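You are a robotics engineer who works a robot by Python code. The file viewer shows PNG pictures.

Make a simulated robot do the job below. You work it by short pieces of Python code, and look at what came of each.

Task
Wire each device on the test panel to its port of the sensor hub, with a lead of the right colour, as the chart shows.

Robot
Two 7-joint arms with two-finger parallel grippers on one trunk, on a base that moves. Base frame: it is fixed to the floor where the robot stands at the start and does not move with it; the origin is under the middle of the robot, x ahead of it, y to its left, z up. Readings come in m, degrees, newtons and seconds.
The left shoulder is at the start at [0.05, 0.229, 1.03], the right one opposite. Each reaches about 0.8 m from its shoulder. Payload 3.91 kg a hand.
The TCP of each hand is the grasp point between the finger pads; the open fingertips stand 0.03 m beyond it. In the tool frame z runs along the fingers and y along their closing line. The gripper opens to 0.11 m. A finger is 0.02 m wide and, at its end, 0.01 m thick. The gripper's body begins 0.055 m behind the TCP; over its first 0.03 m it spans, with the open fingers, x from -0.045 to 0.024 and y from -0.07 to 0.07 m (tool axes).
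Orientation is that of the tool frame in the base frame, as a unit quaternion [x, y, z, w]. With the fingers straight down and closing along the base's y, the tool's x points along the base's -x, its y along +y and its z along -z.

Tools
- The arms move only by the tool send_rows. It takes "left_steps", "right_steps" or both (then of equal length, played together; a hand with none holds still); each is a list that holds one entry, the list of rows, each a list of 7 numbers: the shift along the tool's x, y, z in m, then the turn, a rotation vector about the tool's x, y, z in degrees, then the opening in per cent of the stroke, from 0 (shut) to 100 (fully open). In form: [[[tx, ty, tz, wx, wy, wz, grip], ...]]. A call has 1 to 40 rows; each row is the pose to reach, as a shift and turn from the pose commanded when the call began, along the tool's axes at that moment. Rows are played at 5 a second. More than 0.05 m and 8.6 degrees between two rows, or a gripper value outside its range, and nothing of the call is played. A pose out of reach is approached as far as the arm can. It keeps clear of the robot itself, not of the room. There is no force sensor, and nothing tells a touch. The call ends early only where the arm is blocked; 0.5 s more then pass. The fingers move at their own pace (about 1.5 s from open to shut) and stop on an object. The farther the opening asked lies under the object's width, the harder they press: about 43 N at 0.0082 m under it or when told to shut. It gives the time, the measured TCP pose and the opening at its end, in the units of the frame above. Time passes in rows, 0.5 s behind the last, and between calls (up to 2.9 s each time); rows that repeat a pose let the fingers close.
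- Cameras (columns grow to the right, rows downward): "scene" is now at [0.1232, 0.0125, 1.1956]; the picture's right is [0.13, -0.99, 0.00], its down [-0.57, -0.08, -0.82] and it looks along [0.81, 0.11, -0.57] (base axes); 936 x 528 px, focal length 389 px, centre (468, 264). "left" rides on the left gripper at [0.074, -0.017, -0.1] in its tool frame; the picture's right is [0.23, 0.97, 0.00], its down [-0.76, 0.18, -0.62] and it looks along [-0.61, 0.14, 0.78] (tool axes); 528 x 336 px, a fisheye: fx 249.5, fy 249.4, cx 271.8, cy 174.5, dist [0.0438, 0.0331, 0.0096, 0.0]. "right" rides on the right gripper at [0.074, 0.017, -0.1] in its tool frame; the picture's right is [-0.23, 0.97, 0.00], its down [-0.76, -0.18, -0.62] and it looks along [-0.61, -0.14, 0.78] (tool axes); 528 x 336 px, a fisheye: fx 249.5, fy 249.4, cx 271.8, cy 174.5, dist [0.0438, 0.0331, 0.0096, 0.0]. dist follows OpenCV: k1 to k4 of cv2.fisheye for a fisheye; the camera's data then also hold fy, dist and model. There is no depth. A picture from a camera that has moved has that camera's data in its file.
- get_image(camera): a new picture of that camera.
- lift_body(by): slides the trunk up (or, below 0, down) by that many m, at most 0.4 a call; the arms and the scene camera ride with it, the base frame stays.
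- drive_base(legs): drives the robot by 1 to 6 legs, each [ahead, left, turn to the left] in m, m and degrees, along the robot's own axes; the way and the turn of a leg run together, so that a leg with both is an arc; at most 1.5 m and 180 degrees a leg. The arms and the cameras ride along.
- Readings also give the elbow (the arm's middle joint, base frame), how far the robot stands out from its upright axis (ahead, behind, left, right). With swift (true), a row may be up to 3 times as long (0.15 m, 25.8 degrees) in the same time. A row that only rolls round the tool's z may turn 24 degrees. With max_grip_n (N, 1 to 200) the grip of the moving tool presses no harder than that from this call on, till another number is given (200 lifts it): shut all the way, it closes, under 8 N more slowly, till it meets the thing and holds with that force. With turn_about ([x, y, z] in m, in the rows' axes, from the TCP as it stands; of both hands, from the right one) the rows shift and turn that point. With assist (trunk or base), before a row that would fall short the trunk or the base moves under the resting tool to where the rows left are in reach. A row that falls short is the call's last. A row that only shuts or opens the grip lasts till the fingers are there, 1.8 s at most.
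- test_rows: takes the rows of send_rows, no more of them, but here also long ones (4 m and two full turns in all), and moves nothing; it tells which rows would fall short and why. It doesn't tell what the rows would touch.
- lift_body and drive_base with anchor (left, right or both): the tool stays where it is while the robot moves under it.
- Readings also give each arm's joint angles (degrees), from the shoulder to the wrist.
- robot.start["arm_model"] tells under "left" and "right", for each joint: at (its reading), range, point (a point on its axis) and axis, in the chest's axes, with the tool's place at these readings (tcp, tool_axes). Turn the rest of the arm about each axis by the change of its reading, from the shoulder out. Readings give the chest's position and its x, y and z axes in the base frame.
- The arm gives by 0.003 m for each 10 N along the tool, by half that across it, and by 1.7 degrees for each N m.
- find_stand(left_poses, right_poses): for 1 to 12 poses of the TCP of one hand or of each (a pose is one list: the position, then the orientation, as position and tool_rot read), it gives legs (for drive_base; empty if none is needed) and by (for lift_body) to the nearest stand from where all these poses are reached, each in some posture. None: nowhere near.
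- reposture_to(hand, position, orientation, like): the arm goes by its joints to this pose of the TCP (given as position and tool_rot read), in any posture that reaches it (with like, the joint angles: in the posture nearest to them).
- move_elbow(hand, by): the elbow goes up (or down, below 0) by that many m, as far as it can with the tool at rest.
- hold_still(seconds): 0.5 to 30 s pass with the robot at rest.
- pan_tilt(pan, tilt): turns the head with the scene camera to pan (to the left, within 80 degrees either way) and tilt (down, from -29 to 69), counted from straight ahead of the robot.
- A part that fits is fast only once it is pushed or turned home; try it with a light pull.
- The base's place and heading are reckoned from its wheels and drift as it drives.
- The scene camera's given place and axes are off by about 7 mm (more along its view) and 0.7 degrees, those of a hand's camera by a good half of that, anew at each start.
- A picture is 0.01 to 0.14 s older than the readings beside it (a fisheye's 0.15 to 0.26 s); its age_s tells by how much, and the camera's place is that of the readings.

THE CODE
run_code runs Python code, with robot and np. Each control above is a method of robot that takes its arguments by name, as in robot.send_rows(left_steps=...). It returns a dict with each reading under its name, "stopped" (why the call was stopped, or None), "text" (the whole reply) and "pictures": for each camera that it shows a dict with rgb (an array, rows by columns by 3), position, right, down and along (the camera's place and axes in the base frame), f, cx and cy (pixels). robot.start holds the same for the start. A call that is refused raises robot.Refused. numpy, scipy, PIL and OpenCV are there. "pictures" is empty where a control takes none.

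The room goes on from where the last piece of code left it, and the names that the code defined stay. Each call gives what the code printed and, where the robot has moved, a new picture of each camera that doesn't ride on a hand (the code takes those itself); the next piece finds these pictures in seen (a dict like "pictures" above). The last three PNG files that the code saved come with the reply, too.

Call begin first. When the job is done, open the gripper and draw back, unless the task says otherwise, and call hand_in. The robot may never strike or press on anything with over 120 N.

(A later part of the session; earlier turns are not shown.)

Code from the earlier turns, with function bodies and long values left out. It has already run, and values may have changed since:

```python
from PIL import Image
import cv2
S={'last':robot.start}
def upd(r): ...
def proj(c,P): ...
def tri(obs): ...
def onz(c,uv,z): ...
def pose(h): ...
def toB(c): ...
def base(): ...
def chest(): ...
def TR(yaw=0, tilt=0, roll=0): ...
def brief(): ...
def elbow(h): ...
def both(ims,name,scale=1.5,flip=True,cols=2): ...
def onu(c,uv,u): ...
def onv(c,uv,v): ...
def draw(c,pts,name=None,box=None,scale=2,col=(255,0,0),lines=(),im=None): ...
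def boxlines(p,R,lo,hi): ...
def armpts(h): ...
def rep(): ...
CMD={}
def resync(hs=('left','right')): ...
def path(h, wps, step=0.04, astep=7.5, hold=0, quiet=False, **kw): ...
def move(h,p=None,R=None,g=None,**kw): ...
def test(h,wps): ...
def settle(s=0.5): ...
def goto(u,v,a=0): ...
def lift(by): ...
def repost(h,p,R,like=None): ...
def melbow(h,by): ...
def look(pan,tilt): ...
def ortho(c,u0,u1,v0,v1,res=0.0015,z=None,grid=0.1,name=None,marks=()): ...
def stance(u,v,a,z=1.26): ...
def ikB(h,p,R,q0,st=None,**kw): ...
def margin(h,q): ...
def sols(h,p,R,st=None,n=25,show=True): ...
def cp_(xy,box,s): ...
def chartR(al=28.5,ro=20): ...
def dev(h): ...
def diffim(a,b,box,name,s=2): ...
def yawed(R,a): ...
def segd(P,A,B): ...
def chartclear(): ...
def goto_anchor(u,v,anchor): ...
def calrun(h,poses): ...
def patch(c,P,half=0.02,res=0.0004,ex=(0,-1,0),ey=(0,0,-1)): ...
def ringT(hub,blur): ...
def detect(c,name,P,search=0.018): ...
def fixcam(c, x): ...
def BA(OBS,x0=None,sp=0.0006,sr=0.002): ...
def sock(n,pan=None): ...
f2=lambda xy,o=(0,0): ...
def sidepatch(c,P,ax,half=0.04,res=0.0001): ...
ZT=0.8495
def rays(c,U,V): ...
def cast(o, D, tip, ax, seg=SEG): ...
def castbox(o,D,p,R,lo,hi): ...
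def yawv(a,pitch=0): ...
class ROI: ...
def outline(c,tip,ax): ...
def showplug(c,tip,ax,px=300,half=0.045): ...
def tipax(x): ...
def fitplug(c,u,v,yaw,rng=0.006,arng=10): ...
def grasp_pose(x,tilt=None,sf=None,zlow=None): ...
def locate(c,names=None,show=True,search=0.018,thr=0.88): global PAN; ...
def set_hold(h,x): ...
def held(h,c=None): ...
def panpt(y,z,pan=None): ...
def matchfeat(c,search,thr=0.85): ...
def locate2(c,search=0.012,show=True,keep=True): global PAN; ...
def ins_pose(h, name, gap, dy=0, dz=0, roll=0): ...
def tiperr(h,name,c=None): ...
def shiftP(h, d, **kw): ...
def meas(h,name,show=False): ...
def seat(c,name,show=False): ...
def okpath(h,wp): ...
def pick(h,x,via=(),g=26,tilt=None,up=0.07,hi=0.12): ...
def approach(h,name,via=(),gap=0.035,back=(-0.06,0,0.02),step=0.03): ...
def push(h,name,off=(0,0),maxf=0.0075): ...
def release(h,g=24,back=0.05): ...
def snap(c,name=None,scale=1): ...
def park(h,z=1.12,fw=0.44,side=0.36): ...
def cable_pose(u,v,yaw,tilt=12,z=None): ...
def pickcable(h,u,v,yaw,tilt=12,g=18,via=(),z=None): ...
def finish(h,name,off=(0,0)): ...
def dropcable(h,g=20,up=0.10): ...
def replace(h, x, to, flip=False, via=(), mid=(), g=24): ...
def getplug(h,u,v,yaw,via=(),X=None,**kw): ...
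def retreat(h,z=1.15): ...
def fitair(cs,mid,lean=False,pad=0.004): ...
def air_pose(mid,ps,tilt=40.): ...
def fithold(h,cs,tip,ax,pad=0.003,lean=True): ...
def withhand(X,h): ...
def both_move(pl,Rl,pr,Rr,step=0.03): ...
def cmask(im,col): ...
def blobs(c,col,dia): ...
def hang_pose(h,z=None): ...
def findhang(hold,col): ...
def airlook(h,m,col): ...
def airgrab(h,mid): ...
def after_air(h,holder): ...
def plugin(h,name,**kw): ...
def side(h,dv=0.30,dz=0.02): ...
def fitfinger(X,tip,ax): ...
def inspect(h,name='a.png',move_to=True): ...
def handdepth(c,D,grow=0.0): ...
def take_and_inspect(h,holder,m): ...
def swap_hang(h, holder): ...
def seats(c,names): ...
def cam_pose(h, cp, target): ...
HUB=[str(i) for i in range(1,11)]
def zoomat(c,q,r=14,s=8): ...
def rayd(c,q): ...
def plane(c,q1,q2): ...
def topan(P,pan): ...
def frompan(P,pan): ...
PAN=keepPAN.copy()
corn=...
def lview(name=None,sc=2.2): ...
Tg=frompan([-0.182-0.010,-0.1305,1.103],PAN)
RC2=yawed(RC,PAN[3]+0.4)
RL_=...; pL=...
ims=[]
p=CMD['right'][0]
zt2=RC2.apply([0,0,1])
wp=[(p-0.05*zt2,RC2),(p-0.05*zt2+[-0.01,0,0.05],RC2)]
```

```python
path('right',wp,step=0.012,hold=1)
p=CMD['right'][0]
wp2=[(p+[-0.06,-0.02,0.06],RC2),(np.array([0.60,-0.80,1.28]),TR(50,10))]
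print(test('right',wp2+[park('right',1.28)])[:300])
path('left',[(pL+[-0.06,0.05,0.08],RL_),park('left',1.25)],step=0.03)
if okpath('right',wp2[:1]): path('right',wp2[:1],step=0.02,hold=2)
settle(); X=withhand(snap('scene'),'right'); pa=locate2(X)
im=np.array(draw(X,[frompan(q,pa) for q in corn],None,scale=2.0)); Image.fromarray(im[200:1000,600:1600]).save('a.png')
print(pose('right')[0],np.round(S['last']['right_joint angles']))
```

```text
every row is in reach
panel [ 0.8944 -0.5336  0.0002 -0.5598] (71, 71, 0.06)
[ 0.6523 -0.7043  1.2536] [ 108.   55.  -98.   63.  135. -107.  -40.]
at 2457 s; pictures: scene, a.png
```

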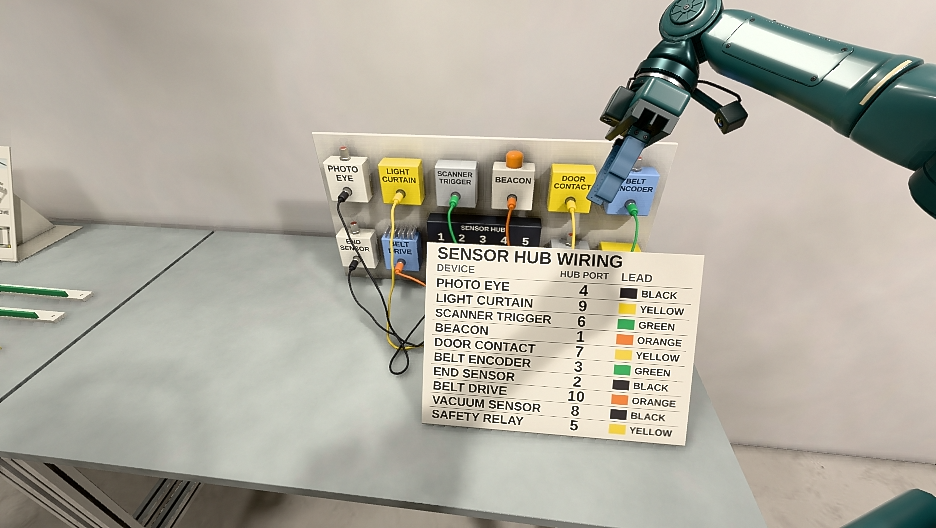

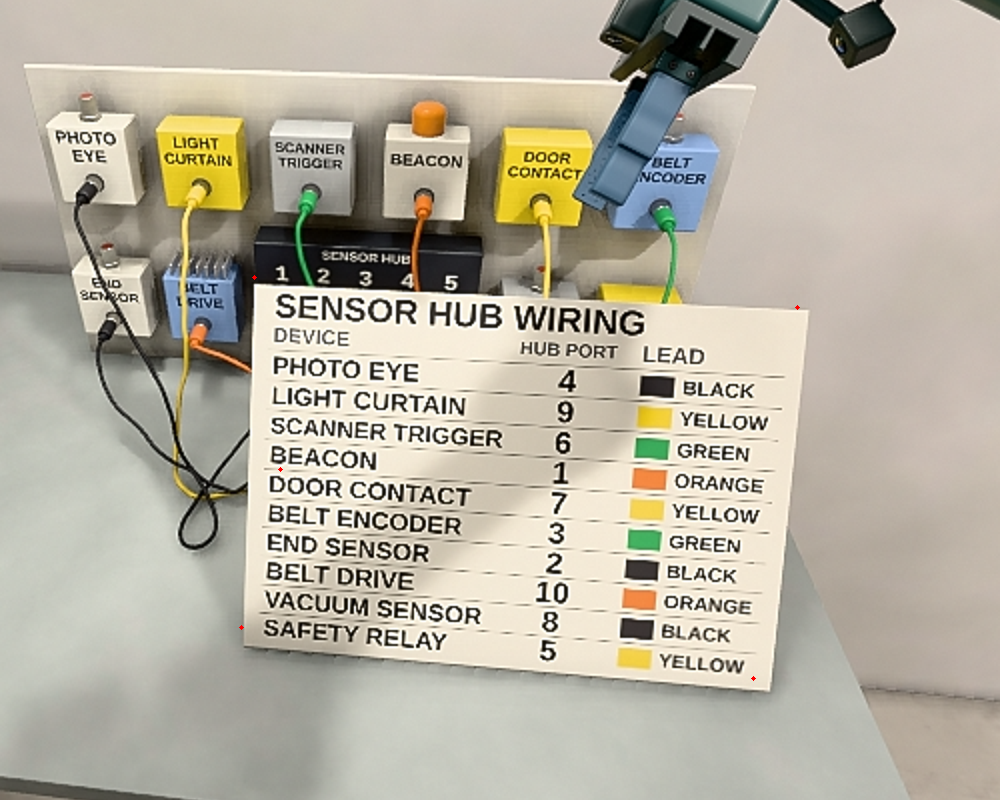

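```python
print('BL',topan(onz(X,np.array([422.2,423.0]),ZT+0.003),pa),'BR',topan(onz(X,np.array([685.3,445.0]),ZT+0.003),pa))
pR,RR=cam_pose('right',np.array([0.75,-1.08,1.19]),[0.86,-0.70,1.10]); print(pR,pR+RR.apply([0,0,0.03]))
wp=[(np.array([0.62,-0.85,1.30]),TR(55,20),0),(pR+[-0.04,-0.03,0.10],RR),(pR,RR)]
if okpath('right',wp):
    path('right',wp,step=0.03,hold=2); settle(); cR=snap('right')
    Image.fromarray(cv2.resize(cR['rgb'][::-1,::-1],None,fx=2.2,fy=2.2,interpolation=cv2.INTER_CUBIC)).save('a.png')
```

```text
BL [-0.3399  0.0691  0.8525] BR [-0.331  -0.3519  0.8525]
[ 0.7839 -0.9631  1.1592] [ 0.7892 -0.9451  1.1357]
UNREACHABLE right hand would fall short: row 5 (row 5: the arm is stretched; short by 0.008 m and 0.0 degrees; another posture of the arm reaches the last pose; with assist the robot looks for a place from which the rows are in reach)
at 2457 s; pictures: scene
```

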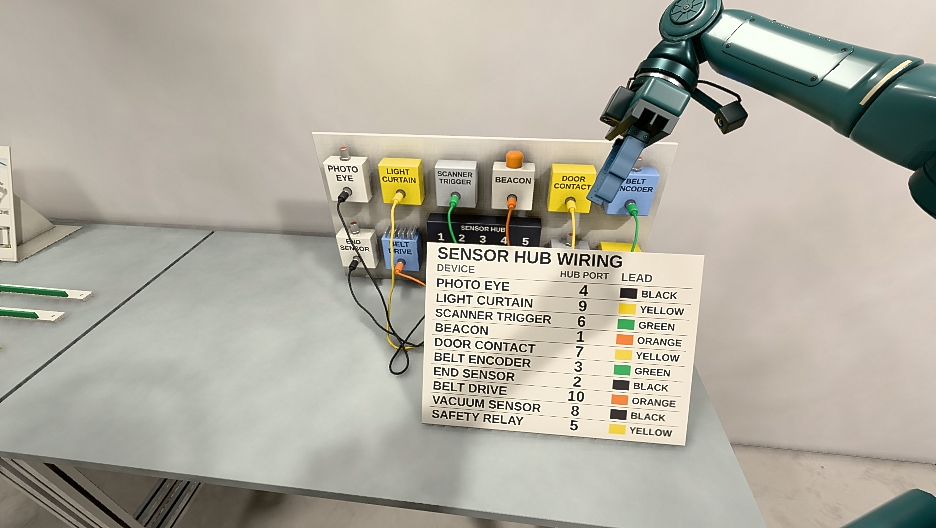

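```python
wp=[(np.array([0.60,-0.80,1.30]),TR(50,15),0),park('right',1.30)]
if okpath('right',wp): path('right',wp,step=0.03)
goto(0.12,-0.66,12)
X=withhand(look(-8,35),'right'); pa=locate2(X,search=0.02)
d=np.array([pa[0]-0.8944,pa[1]+0.5336,0])
pR,RR=cam_pose('right',np.array([0.75,-1.08,1.19])+d,np.array([0.86,-0.70,1.10])+d); print(pR)
wp=[(pR+[-0.06,-0.03,0.12],RR),(pR,RR)]
if okpath('right',wp):
    path('right',wp,step=0.03,hold=2); settle(); cR=snap('right')
    Image.fromarray(cv2.resize(cR['rgb'][::-1,::-1],None,fx=2.2,fy=2.2,interpolation=cv2.INTER_CUBIC)).save('a.png')
```

```text
panel [ 0.894  -0.5325  0.0002 -0.4606] (75, 75, 0.07)
[ 0.7835 -0.962   1.1592]
at 2468 s; pictures: scene, a.png
```

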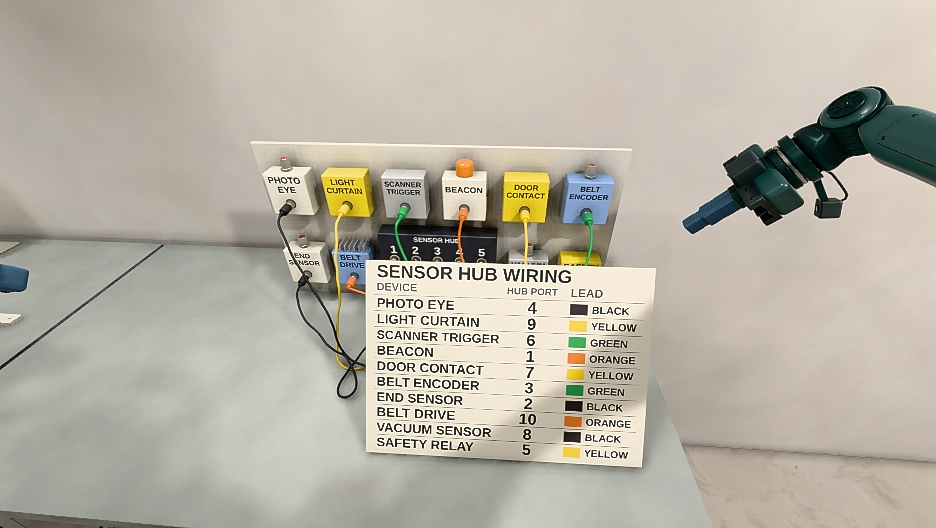

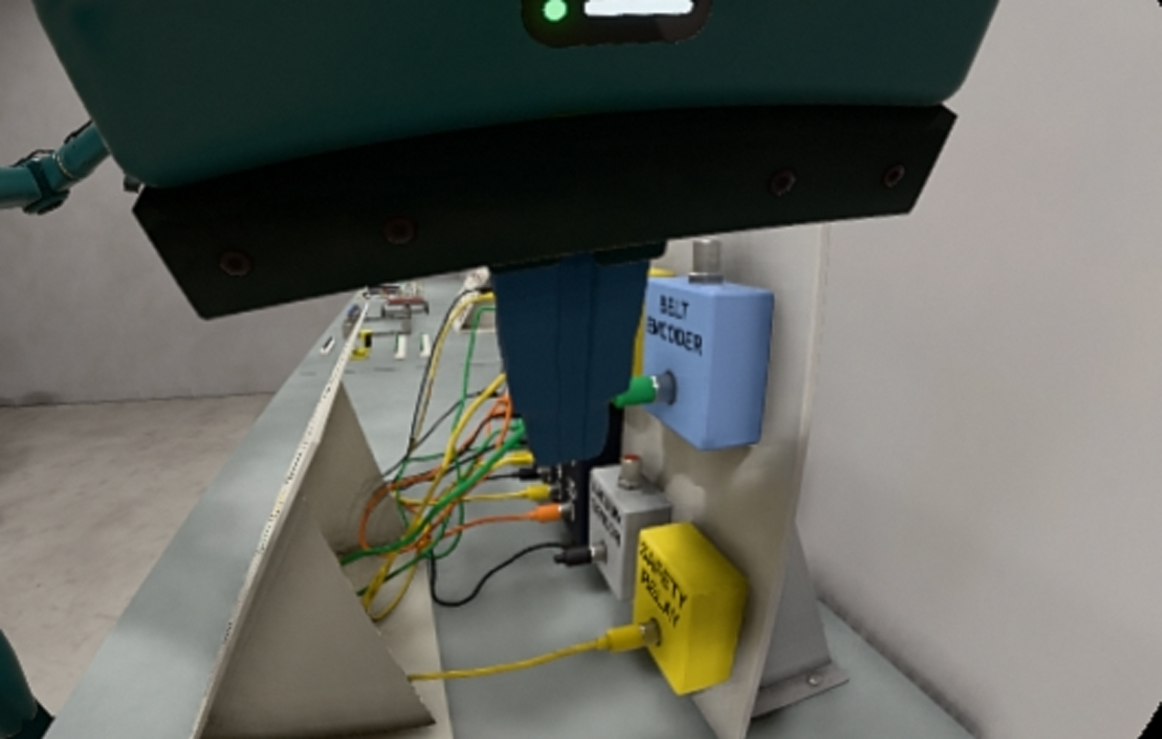

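```python
pT,RT=cam_pose('right',np.array([0.68,-0.62,1.28])+d,np.array([0.92,-0.60,1.14])+d); print(pT,pT+RT.apply([0,0,0.03]))
wp=[(pR+[-0.06,0.0,0.14],RR),(pT+[-0.05,-0.05,0.08],RT,100),(pT,RT)]
if okpath('right',wp):
    path('right',wp,step=0.03,hold=3); settle(); cT=snap('right')
    Image.fromarray(cv2.resize(cT['rgb'][::-1,::-1],None,fx=2.2,fy=2.2,interpolation=cv2.INTER_CUBIC)).save('a.png')
    pt=locate2(cT,0.008,True,keep=False); pt=PAN if pt is None else pt
    pr_=PAN
    def tile(c,k,pan):
        n=yawv(pan[3]); im=np.array(showplug(c,sock(k,pan)+0.011*n,n,220))
        im=(im[::-1,::-1] if c['cam']!='scene' else im).copy(); cv2.putText(im,k,(4,18),0,0.6,(255,255,255),2); return im
    rows=[np.hstack([tile(cT,k,pt) for k in HUB[:5]]),np.hstack([tile(cT,k,pt) for k in HUB[5:]]),
          np.hstack([tile(X,k,pa) for k in ['PHOTO','LIGHT','SCAN','BEACON','DOOR']]),
          np.hstack([tile(X,k,pa) for k in ['ENC','END','DRIVE']]+[tile(cT,k,pt) for k in ['VAC','RELAY']])]
    Image.fromarray(np.vstack(rows)).save('b.png')
```

```text
[ 0.7863 -0.6101  1.2143] [ 0.7971 -0.6093  1.1863]
panel [ 0.8933 -0.5323  0.001  -0.3652] (42, 42, 0.22)
at 2473 s; pictures: scene, a.png, b.png
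```

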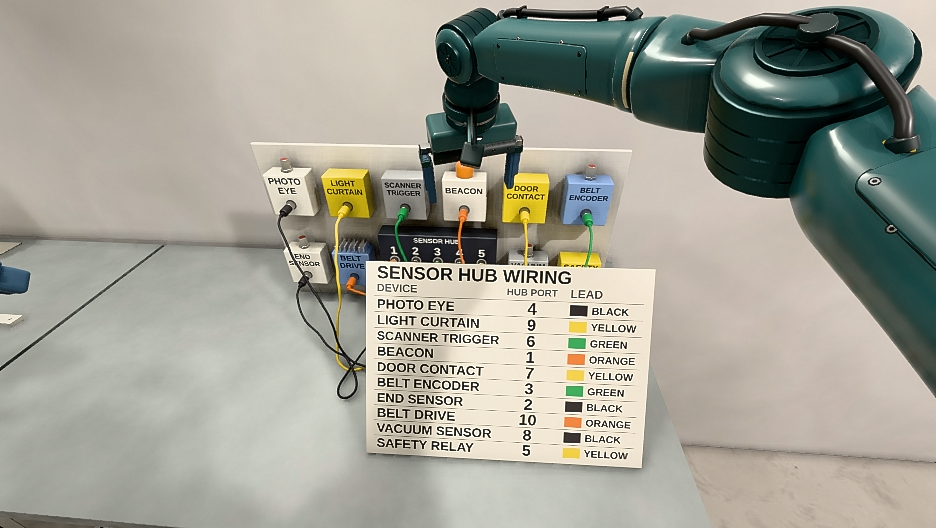

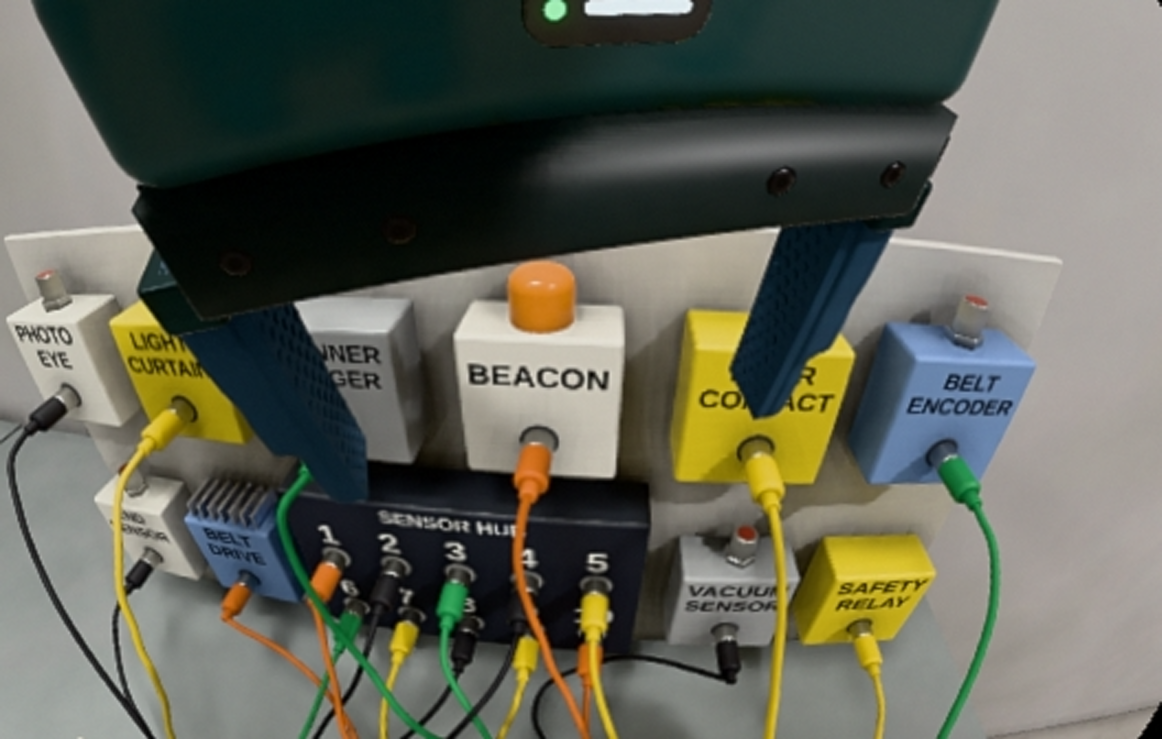

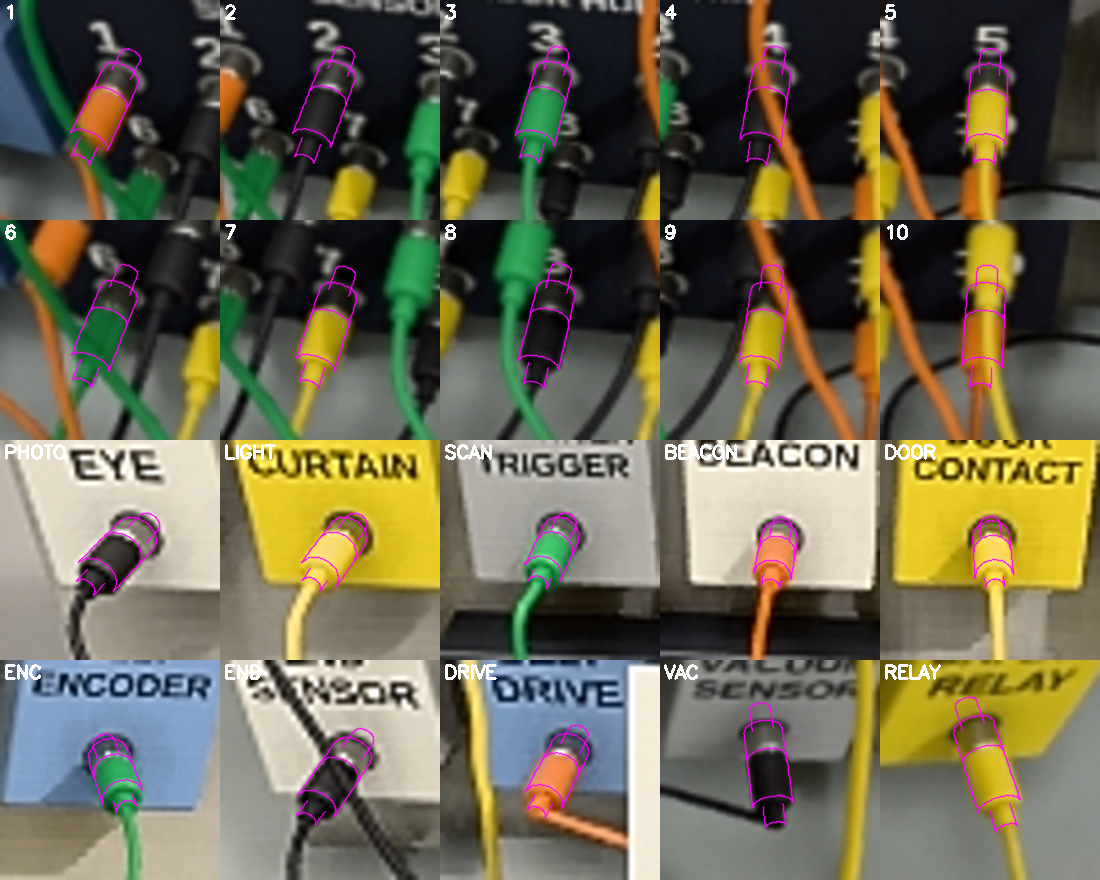

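```python
wp=[(pT+[-0.08,-0.03,0.08],RT,100),park('right',1.28,0.42,0.36)]
if okpath('right',wp): path('right',wp,step=0.03)
move('left',g=100,hold=2)
goto(0.0,-0.55,12)
upd(robot.hold_still(seconds=5))
X=look(-5,32)
print(pose('left')[0],pose('right')[0],S['last']['left_width'],S['last']['right_width'])
```

```text
[ 0.3617 -0.1004  1.2564] [ 0.4873 -0.8164  1.2812] 0.11 0.1101
at 2488 s; pictures: scene
```

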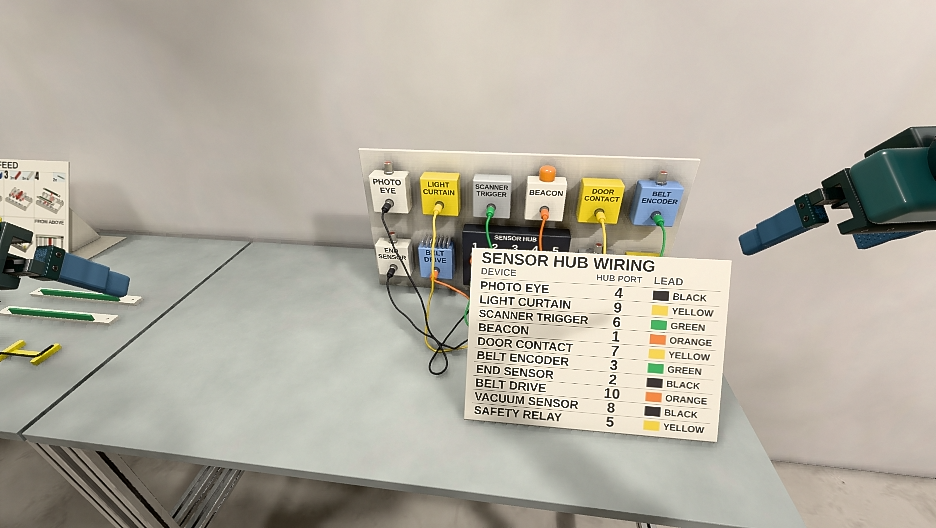

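Request:
hand_in()

```text
Handed in.
```

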